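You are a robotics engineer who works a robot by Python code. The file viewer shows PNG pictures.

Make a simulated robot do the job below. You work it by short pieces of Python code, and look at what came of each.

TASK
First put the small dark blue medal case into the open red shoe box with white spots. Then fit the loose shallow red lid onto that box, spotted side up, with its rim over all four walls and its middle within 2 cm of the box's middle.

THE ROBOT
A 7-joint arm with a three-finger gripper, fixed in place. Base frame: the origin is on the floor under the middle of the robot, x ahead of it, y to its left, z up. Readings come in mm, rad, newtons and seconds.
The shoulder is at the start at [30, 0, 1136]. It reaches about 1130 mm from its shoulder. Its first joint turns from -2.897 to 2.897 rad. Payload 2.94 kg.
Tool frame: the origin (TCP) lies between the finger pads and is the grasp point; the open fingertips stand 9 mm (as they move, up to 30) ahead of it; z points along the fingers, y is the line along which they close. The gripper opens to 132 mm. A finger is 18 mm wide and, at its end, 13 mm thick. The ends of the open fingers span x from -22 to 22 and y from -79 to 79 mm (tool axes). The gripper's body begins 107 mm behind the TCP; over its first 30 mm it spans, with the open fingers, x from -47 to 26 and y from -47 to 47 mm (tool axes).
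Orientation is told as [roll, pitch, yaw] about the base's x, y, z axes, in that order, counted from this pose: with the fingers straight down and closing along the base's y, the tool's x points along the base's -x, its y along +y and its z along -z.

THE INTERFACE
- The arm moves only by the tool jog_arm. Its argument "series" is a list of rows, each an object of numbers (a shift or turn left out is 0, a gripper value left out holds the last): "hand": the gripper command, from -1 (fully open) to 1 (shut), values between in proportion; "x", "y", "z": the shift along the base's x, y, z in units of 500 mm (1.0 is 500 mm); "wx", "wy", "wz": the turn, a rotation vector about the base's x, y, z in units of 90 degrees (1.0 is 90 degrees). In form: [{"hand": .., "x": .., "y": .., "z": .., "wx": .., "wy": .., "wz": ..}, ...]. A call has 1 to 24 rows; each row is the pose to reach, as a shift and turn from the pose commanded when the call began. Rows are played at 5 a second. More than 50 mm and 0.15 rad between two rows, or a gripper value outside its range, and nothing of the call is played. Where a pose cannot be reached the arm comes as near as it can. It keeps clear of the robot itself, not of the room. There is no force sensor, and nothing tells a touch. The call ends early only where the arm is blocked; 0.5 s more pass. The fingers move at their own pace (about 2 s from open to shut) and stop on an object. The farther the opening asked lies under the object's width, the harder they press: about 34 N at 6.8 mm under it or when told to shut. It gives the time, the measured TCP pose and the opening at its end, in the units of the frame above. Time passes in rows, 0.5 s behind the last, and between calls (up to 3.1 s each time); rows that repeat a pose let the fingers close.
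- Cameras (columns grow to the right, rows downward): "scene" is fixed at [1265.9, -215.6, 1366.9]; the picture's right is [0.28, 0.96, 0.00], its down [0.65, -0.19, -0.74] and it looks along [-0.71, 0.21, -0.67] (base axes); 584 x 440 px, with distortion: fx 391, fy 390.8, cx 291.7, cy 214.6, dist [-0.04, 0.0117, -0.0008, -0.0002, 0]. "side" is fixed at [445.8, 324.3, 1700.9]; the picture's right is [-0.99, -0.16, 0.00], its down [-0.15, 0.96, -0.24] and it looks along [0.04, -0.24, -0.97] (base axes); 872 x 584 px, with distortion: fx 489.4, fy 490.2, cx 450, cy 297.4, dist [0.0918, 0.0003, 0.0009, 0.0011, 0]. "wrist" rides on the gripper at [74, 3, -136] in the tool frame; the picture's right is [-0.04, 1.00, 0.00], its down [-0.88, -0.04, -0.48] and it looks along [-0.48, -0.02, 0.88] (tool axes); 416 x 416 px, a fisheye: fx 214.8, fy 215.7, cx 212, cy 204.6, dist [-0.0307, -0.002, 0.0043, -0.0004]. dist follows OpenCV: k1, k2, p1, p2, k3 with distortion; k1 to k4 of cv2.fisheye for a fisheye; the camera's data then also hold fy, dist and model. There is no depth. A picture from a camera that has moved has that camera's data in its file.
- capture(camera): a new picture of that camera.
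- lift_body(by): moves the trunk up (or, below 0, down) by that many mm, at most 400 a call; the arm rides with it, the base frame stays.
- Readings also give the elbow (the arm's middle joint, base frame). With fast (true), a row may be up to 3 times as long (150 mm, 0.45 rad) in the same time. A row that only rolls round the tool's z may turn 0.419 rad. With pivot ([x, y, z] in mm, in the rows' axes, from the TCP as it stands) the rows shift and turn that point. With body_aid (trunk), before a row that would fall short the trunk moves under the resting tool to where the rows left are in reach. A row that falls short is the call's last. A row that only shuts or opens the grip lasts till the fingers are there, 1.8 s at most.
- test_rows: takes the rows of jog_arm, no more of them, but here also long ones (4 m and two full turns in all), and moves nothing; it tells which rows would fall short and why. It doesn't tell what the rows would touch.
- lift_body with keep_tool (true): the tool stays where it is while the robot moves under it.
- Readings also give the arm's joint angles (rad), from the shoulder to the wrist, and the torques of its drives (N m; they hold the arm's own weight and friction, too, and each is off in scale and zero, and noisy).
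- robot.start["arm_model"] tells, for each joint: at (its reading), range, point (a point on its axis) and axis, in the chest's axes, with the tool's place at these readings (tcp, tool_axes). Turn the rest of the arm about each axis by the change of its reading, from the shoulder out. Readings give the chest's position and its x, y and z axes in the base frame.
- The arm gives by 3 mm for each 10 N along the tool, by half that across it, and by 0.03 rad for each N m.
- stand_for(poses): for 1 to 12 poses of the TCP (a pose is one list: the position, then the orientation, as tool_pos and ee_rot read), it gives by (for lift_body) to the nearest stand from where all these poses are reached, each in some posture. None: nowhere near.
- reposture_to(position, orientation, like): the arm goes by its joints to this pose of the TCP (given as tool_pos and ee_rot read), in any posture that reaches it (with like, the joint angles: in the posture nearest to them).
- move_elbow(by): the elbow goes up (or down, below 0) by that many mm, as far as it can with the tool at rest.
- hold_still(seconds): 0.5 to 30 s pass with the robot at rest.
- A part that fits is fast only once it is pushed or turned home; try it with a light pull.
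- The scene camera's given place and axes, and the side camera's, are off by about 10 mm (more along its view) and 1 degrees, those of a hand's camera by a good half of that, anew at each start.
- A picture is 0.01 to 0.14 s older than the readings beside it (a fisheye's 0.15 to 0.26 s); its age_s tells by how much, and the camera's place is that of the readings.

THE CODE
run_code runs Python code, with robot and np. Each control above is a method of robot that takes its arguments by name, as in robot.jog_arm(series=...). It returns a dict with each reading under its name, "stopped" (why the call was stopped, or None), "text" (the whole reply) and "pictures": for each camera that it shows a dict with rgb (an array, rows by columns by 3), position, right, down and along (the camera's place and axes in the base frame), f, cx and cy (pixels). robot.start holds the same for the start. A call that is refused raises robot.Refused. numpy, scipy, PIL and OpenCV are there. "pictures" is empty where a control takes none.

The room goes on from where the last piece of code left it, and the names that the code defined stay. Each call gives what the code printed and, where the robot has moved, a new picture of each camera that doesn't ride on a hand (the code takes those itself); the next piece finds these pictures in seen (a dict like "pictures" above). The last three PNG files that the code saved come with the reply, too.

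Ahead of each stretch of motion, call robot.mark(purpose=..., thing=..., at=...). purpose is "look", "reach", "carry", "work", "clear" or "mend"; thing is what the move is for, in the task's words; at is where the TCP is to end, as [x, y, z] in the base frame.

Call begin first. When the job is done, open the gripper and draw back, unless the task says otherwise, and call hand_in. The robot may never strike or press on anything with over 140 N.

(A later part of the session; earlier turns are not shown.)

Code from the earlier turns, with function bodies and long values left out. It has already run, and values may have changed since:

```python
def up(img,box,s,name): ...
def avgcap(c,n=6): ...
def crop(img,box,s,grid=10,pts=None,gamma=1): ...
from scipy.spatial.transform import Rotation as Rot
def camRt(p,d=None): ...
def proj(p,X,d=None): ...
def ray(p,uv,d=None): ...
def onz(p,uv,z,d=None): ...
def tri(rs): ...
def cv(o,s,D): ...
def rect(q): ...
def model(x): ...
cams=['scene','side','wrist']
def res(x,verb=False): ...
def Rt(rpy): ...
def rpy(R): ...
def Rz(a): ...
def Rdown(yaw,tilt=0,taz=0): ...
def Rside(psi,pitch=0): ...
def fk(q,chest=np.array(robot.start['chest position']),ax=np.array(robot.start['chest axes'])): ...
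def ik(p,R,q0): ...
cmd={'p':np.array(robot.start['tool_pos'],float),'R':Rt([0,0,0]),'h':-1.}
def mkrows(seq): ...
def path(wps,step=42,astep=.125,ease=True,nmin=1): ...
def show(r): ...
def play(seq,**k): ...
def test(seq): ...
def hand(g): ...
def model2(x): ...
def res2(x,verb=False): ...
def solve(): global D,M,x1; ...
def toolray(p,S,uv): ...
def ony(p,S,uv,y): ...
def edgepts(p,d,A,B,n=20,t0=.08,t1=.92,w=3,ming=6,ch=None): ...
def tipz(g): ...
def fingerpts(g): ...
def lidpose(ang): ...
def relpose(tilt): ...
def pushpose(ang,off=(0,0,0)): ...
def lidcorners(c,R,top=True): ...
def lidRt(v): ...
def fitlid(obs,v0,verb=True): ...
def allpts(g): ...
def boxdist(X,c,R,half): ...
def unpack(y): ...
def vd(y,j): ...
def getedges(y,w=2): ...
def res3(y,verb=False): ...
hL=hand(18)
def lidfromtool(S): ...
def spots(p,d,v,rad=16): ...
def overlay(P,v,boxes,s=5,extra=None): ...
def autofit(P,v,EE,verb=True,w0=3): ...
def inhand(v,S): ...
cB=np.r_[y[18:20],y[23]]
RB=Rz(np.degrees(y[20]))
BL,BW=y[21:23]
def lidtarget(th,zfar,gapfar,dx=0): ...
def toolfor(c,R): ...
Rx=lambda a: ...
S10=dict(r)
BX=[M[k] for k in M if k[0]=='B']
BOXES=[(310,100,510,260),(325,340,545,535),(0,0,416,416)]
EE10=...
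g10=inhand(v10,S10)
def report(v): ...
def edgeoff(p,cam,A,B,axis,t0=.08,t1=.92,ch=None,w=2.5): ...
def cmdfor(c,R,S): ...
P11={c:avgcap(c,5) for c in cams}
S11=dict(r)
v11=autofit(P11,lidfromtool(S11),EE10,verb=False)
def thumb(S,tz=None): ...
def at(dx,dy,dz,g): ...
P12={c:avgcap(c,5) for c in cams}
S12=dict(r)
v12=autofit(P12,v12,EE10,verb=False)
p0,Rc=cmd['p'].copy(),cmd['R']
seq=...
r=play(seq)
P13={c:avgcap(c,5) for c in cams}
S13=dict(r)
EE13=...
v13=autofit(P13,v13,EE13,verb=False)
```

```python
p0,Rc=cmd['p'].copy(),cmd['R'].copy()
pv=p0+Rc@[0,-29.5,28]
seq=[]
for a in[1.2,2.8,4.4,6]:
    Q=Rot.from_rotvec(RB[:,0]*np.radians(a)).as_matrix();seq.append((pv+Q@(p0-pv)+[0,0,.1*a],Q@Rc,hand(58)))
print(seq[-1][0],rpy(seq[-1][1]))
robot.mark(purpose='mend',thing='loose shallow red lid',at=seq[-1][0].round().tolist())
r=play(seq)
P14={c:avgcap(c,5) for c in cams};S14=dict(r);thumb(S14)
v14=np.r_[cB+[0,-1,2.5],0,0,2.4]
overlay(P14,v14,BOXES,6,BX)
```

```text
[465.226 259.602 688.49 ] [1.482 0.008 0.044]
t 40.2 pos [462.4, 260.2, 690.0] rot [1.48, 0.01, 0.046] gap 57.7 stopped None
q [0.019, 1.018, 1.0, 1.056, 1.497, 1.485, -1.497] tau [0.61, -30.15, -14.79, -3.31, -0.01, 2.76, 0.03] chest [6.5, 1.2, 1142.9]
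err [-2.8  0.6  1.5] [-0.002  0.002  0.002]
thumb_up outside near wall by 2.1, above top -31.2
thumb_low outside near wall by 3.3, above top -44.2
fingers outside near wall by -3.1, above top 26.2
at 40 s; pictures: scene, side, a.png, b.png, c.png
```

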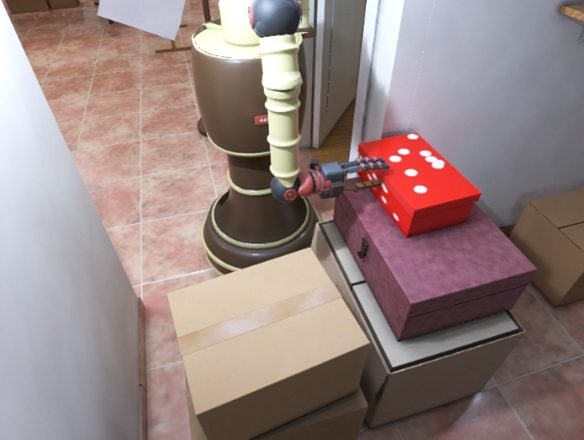

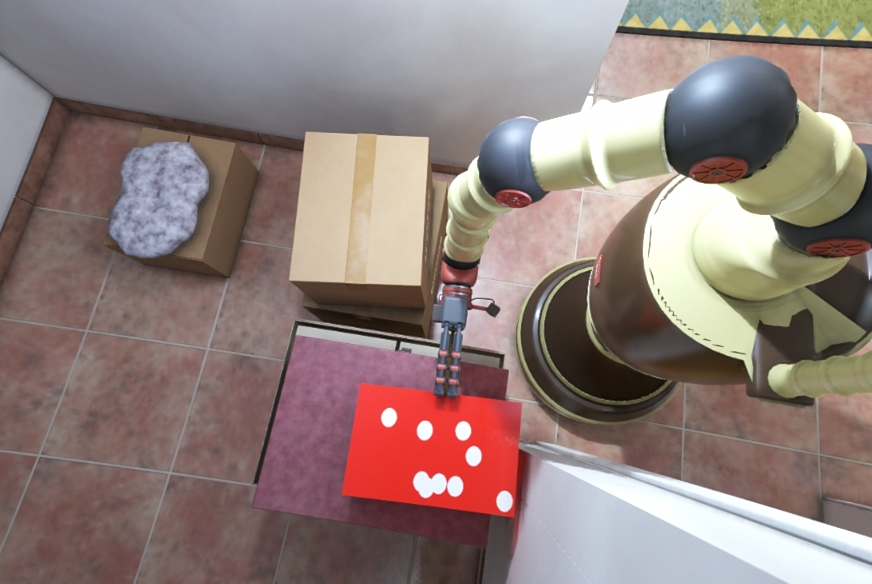

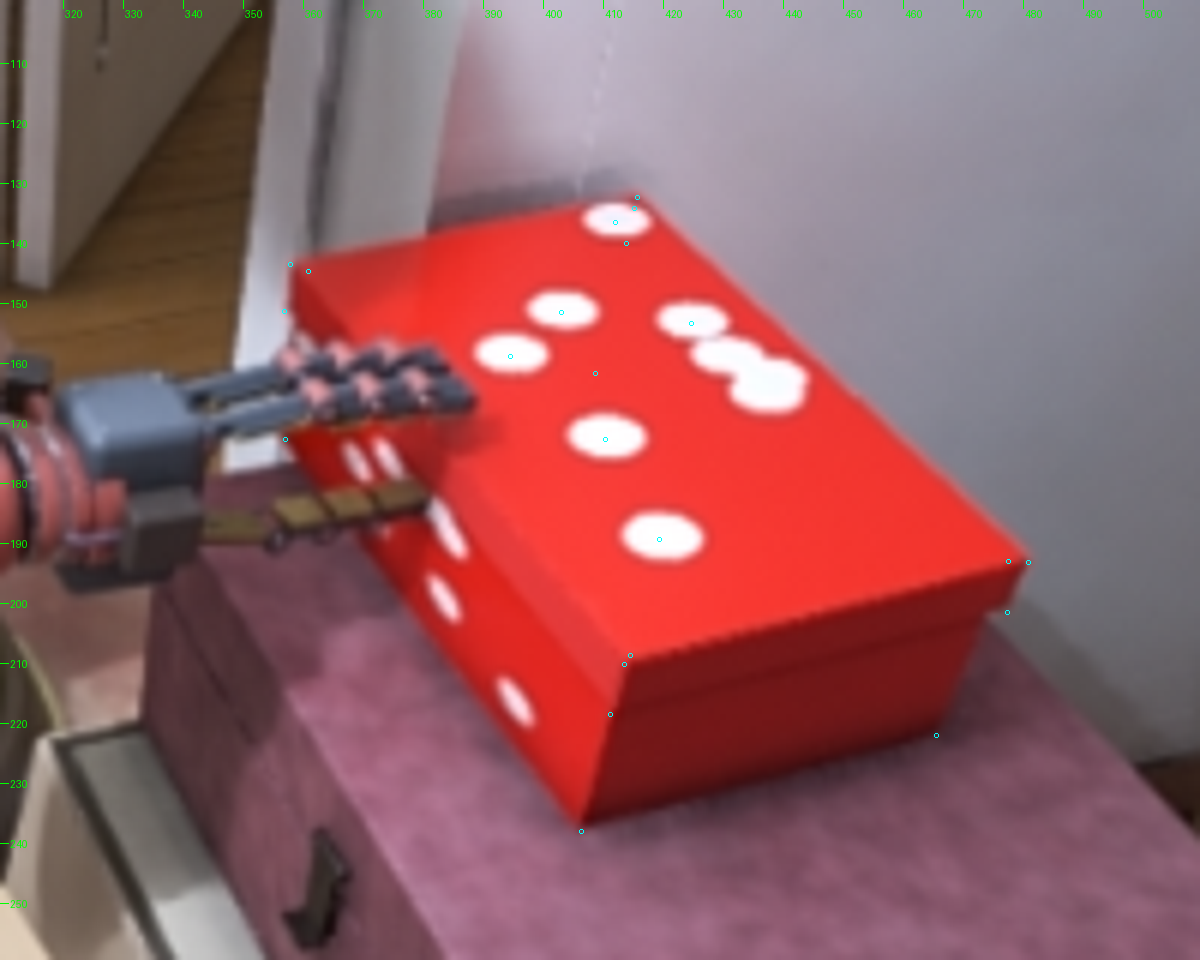

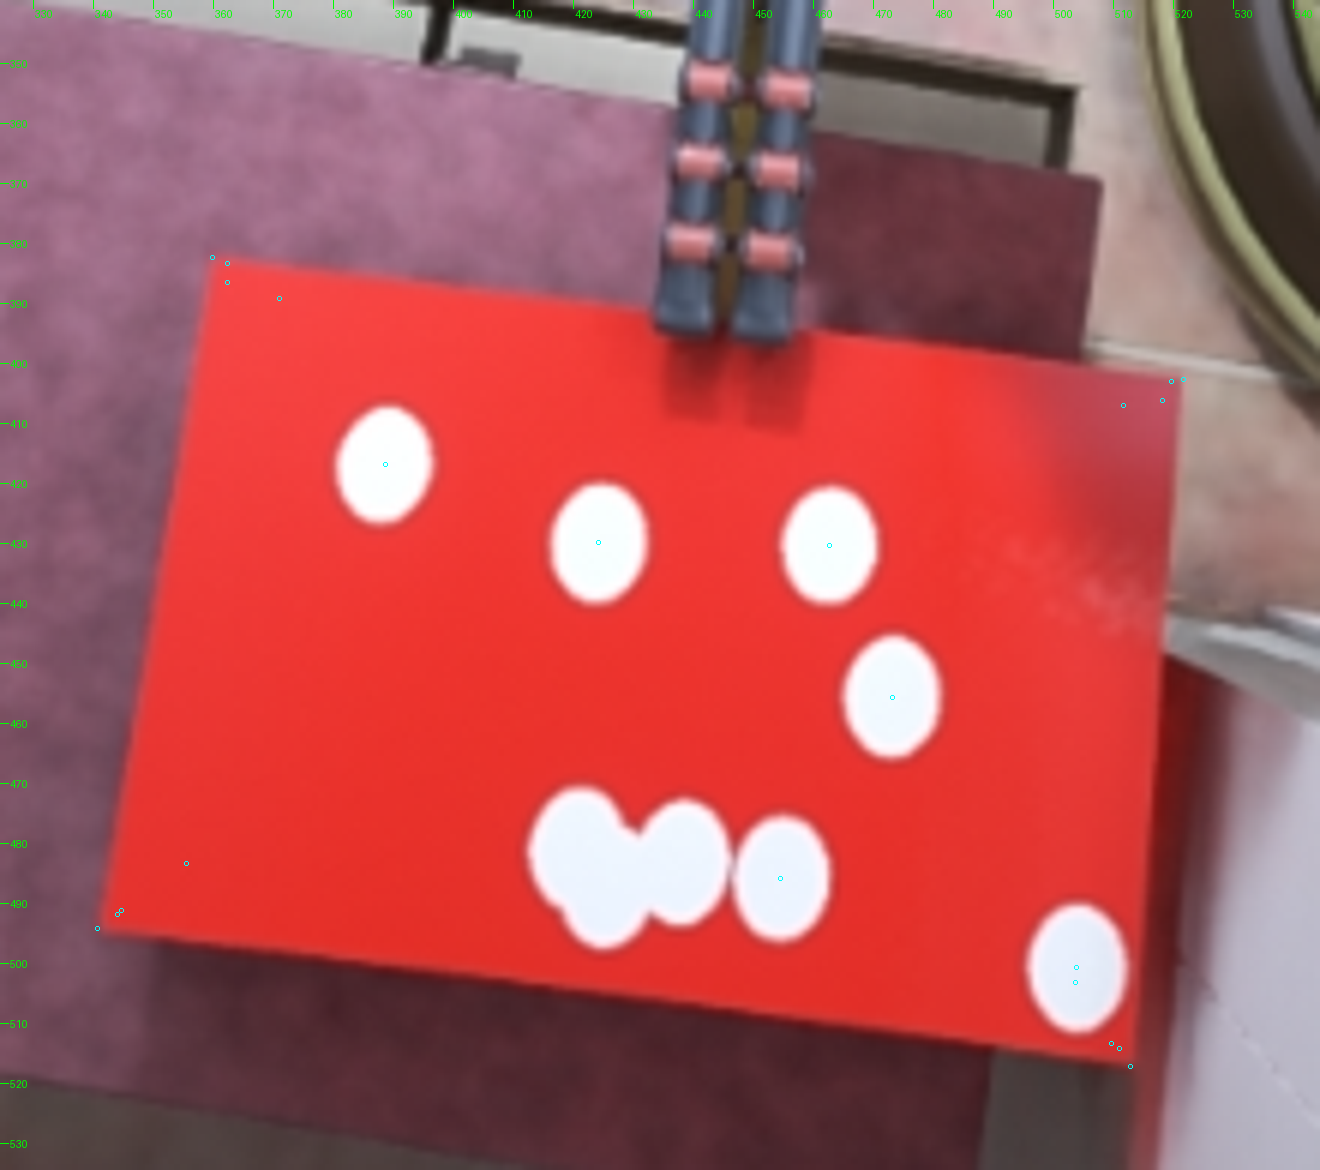

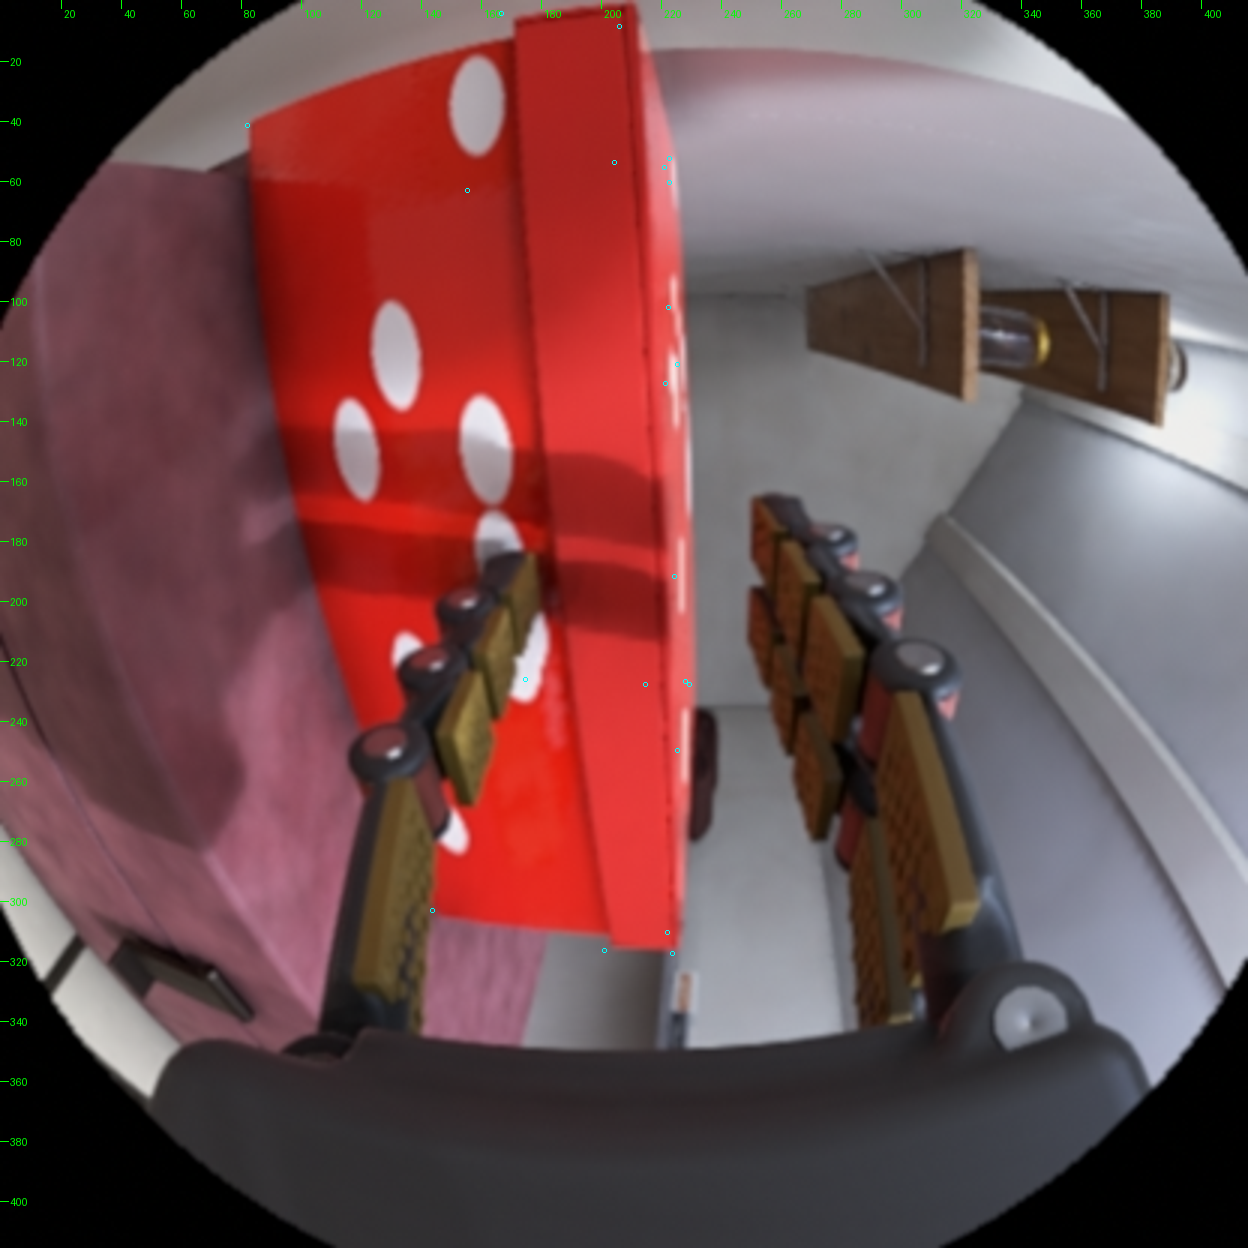

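```python
p0,Rc=cmd['p'].copy(),cmd['R'].copy()
end=p0+RB@[0,-130,70]
robot.mark(purpose='clear',thing='loose shallow red lid',at=end.round().tolist())
seq=path([(p0+RB@[0,-40,0],Rc,hand(70)),(end,Rc,-1)],step=28)
r=play(seq)
P15={c:avgcap(c,5) for c in cams};S15=dict(r)
EE15={'scene':[('L1','L2',.05,.8),('L2','L3',.15,.95),('L3','L4'),('L3','L3b',.2,.8),('L1','L1b',.2,.8)],'side':[('L1','L2',.03,.25),('L1','L2',.45,.95),('L3','L4'),('L2','L3'),('L1','L4',.05,.95)]}
v15=autofit(P15,v14,EE15,verb=False);report(v15)
crop(P15['scene']['rgb'],BOXES[0],6).save('a.png')
crop(P15['side']['rgb'],BOXES[1],5).save('b.png')
crop(P15['wrist']['rgb'],BOXES[2],3,grid=0).save('c.png')
```

```text
t 42.7 pos [468.6, 129.4, 760.4] rot [1.482, 0.008, 0.042] gap 131.4 stopped None
q [0.298, 0.85, 0.993, 1.168, 1.222, 1.527, -1.443] tau [0.8, -29.43, -15.21, -4.33, 0.16, 2.54, 0.11] chest [6.1, -0.2, 1143.2]
err [-1.9 -0.3  1.9] [-0.    -0.    -0.002]
lid [468.55 387.25 693.96  -0.03   0.03   2.46]
L1 inner rim bottom: outside walls by x 3.7 y 5.4, above tops -25.6
L2 inner rim bottom: outside walls by x 4.1 y 2.6, above tops -25.7
L3 inner rim bottom: outside walls by x 3.2 y 3.3, above tops -25.8
L4 inner rim bottom: outside walls by x 3.6 y 4.7, above tops -25.7
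rel angles [-0.03  0.03  0.12] centre [-0.2 -1.   4.1]
at 43 s; pictures: scene, side, a.png, b.png, c.png
```

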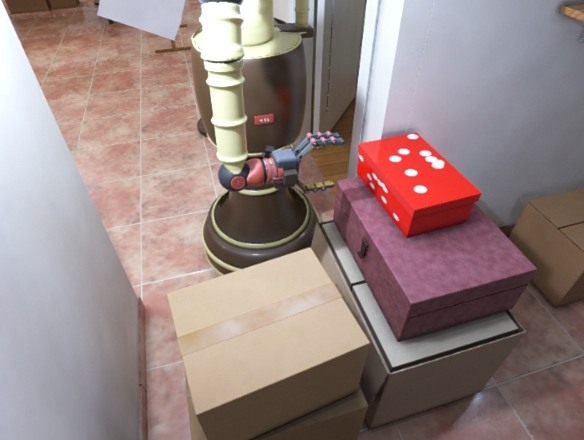

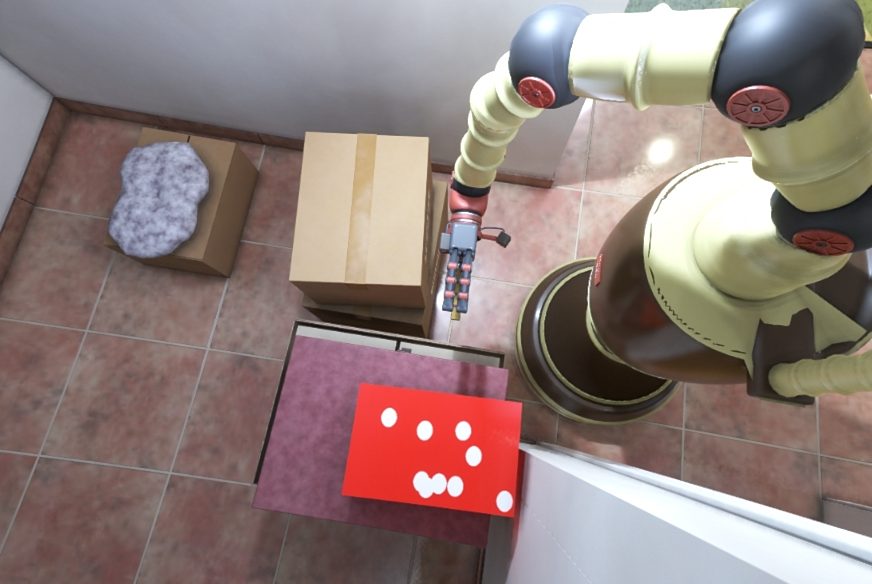

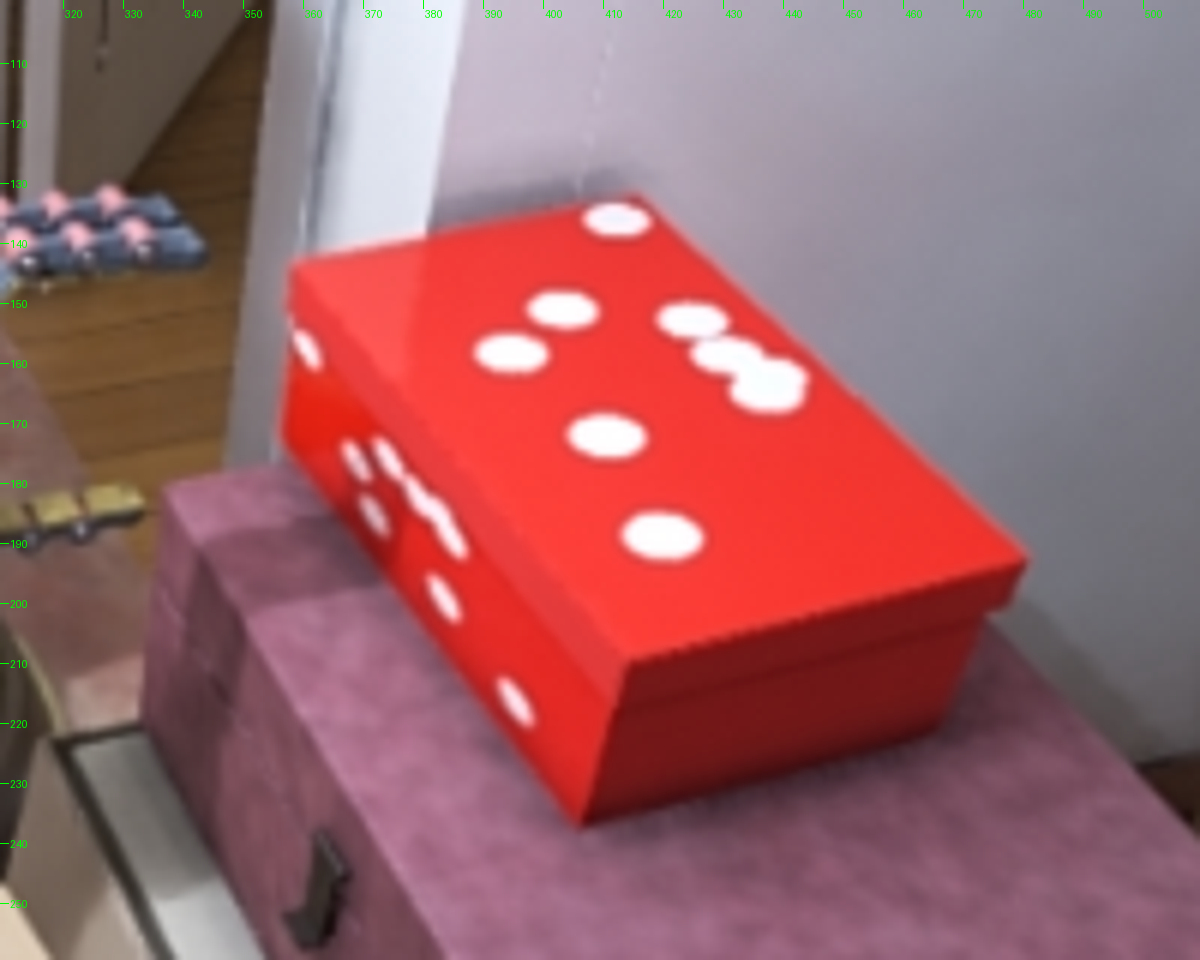

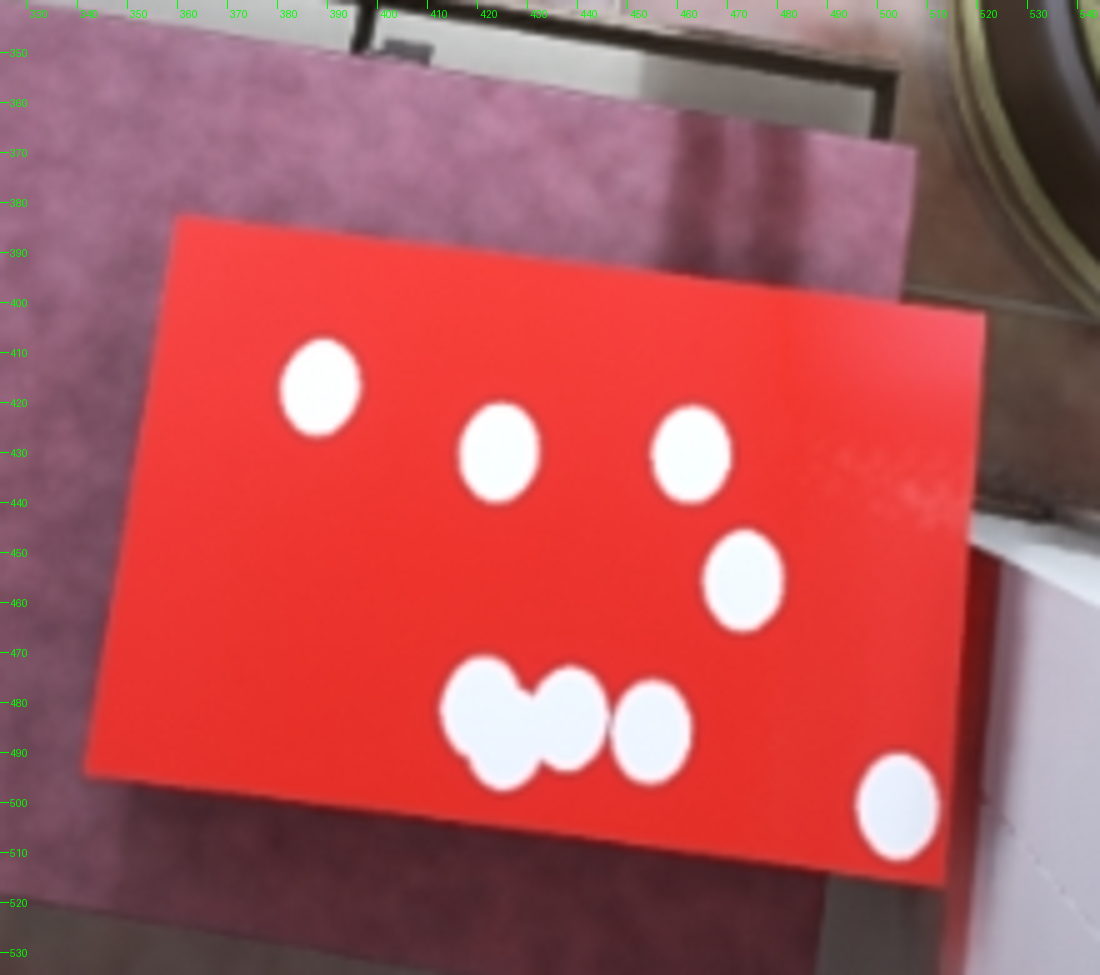

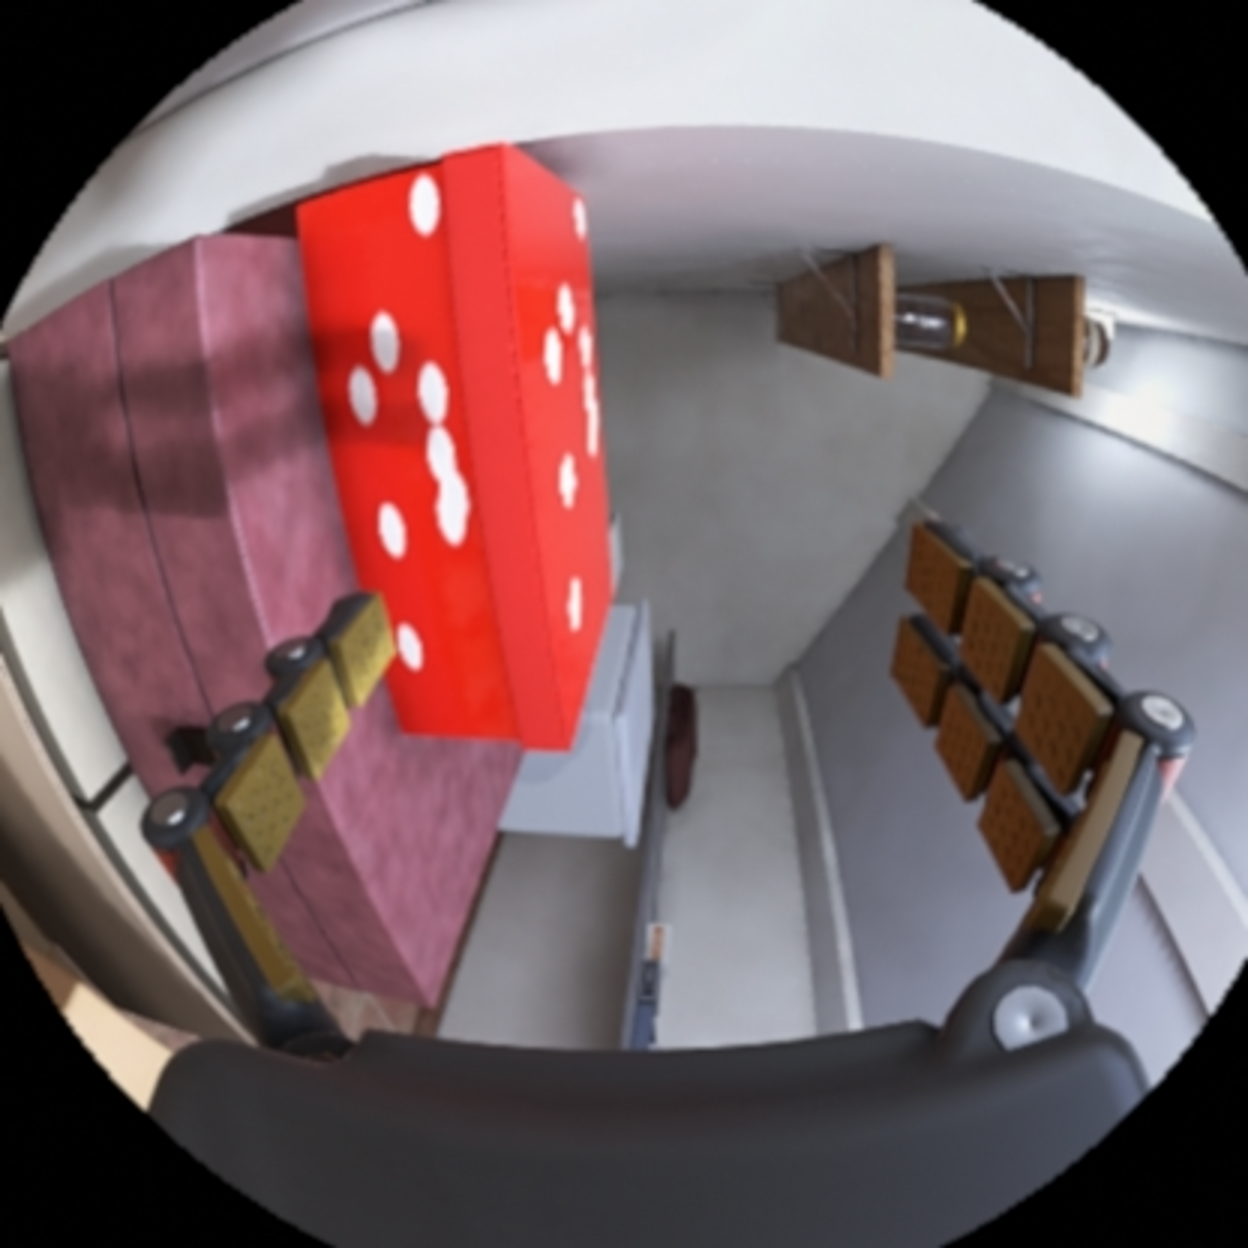

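Request:
hand_in()

```text
Handed in.
```

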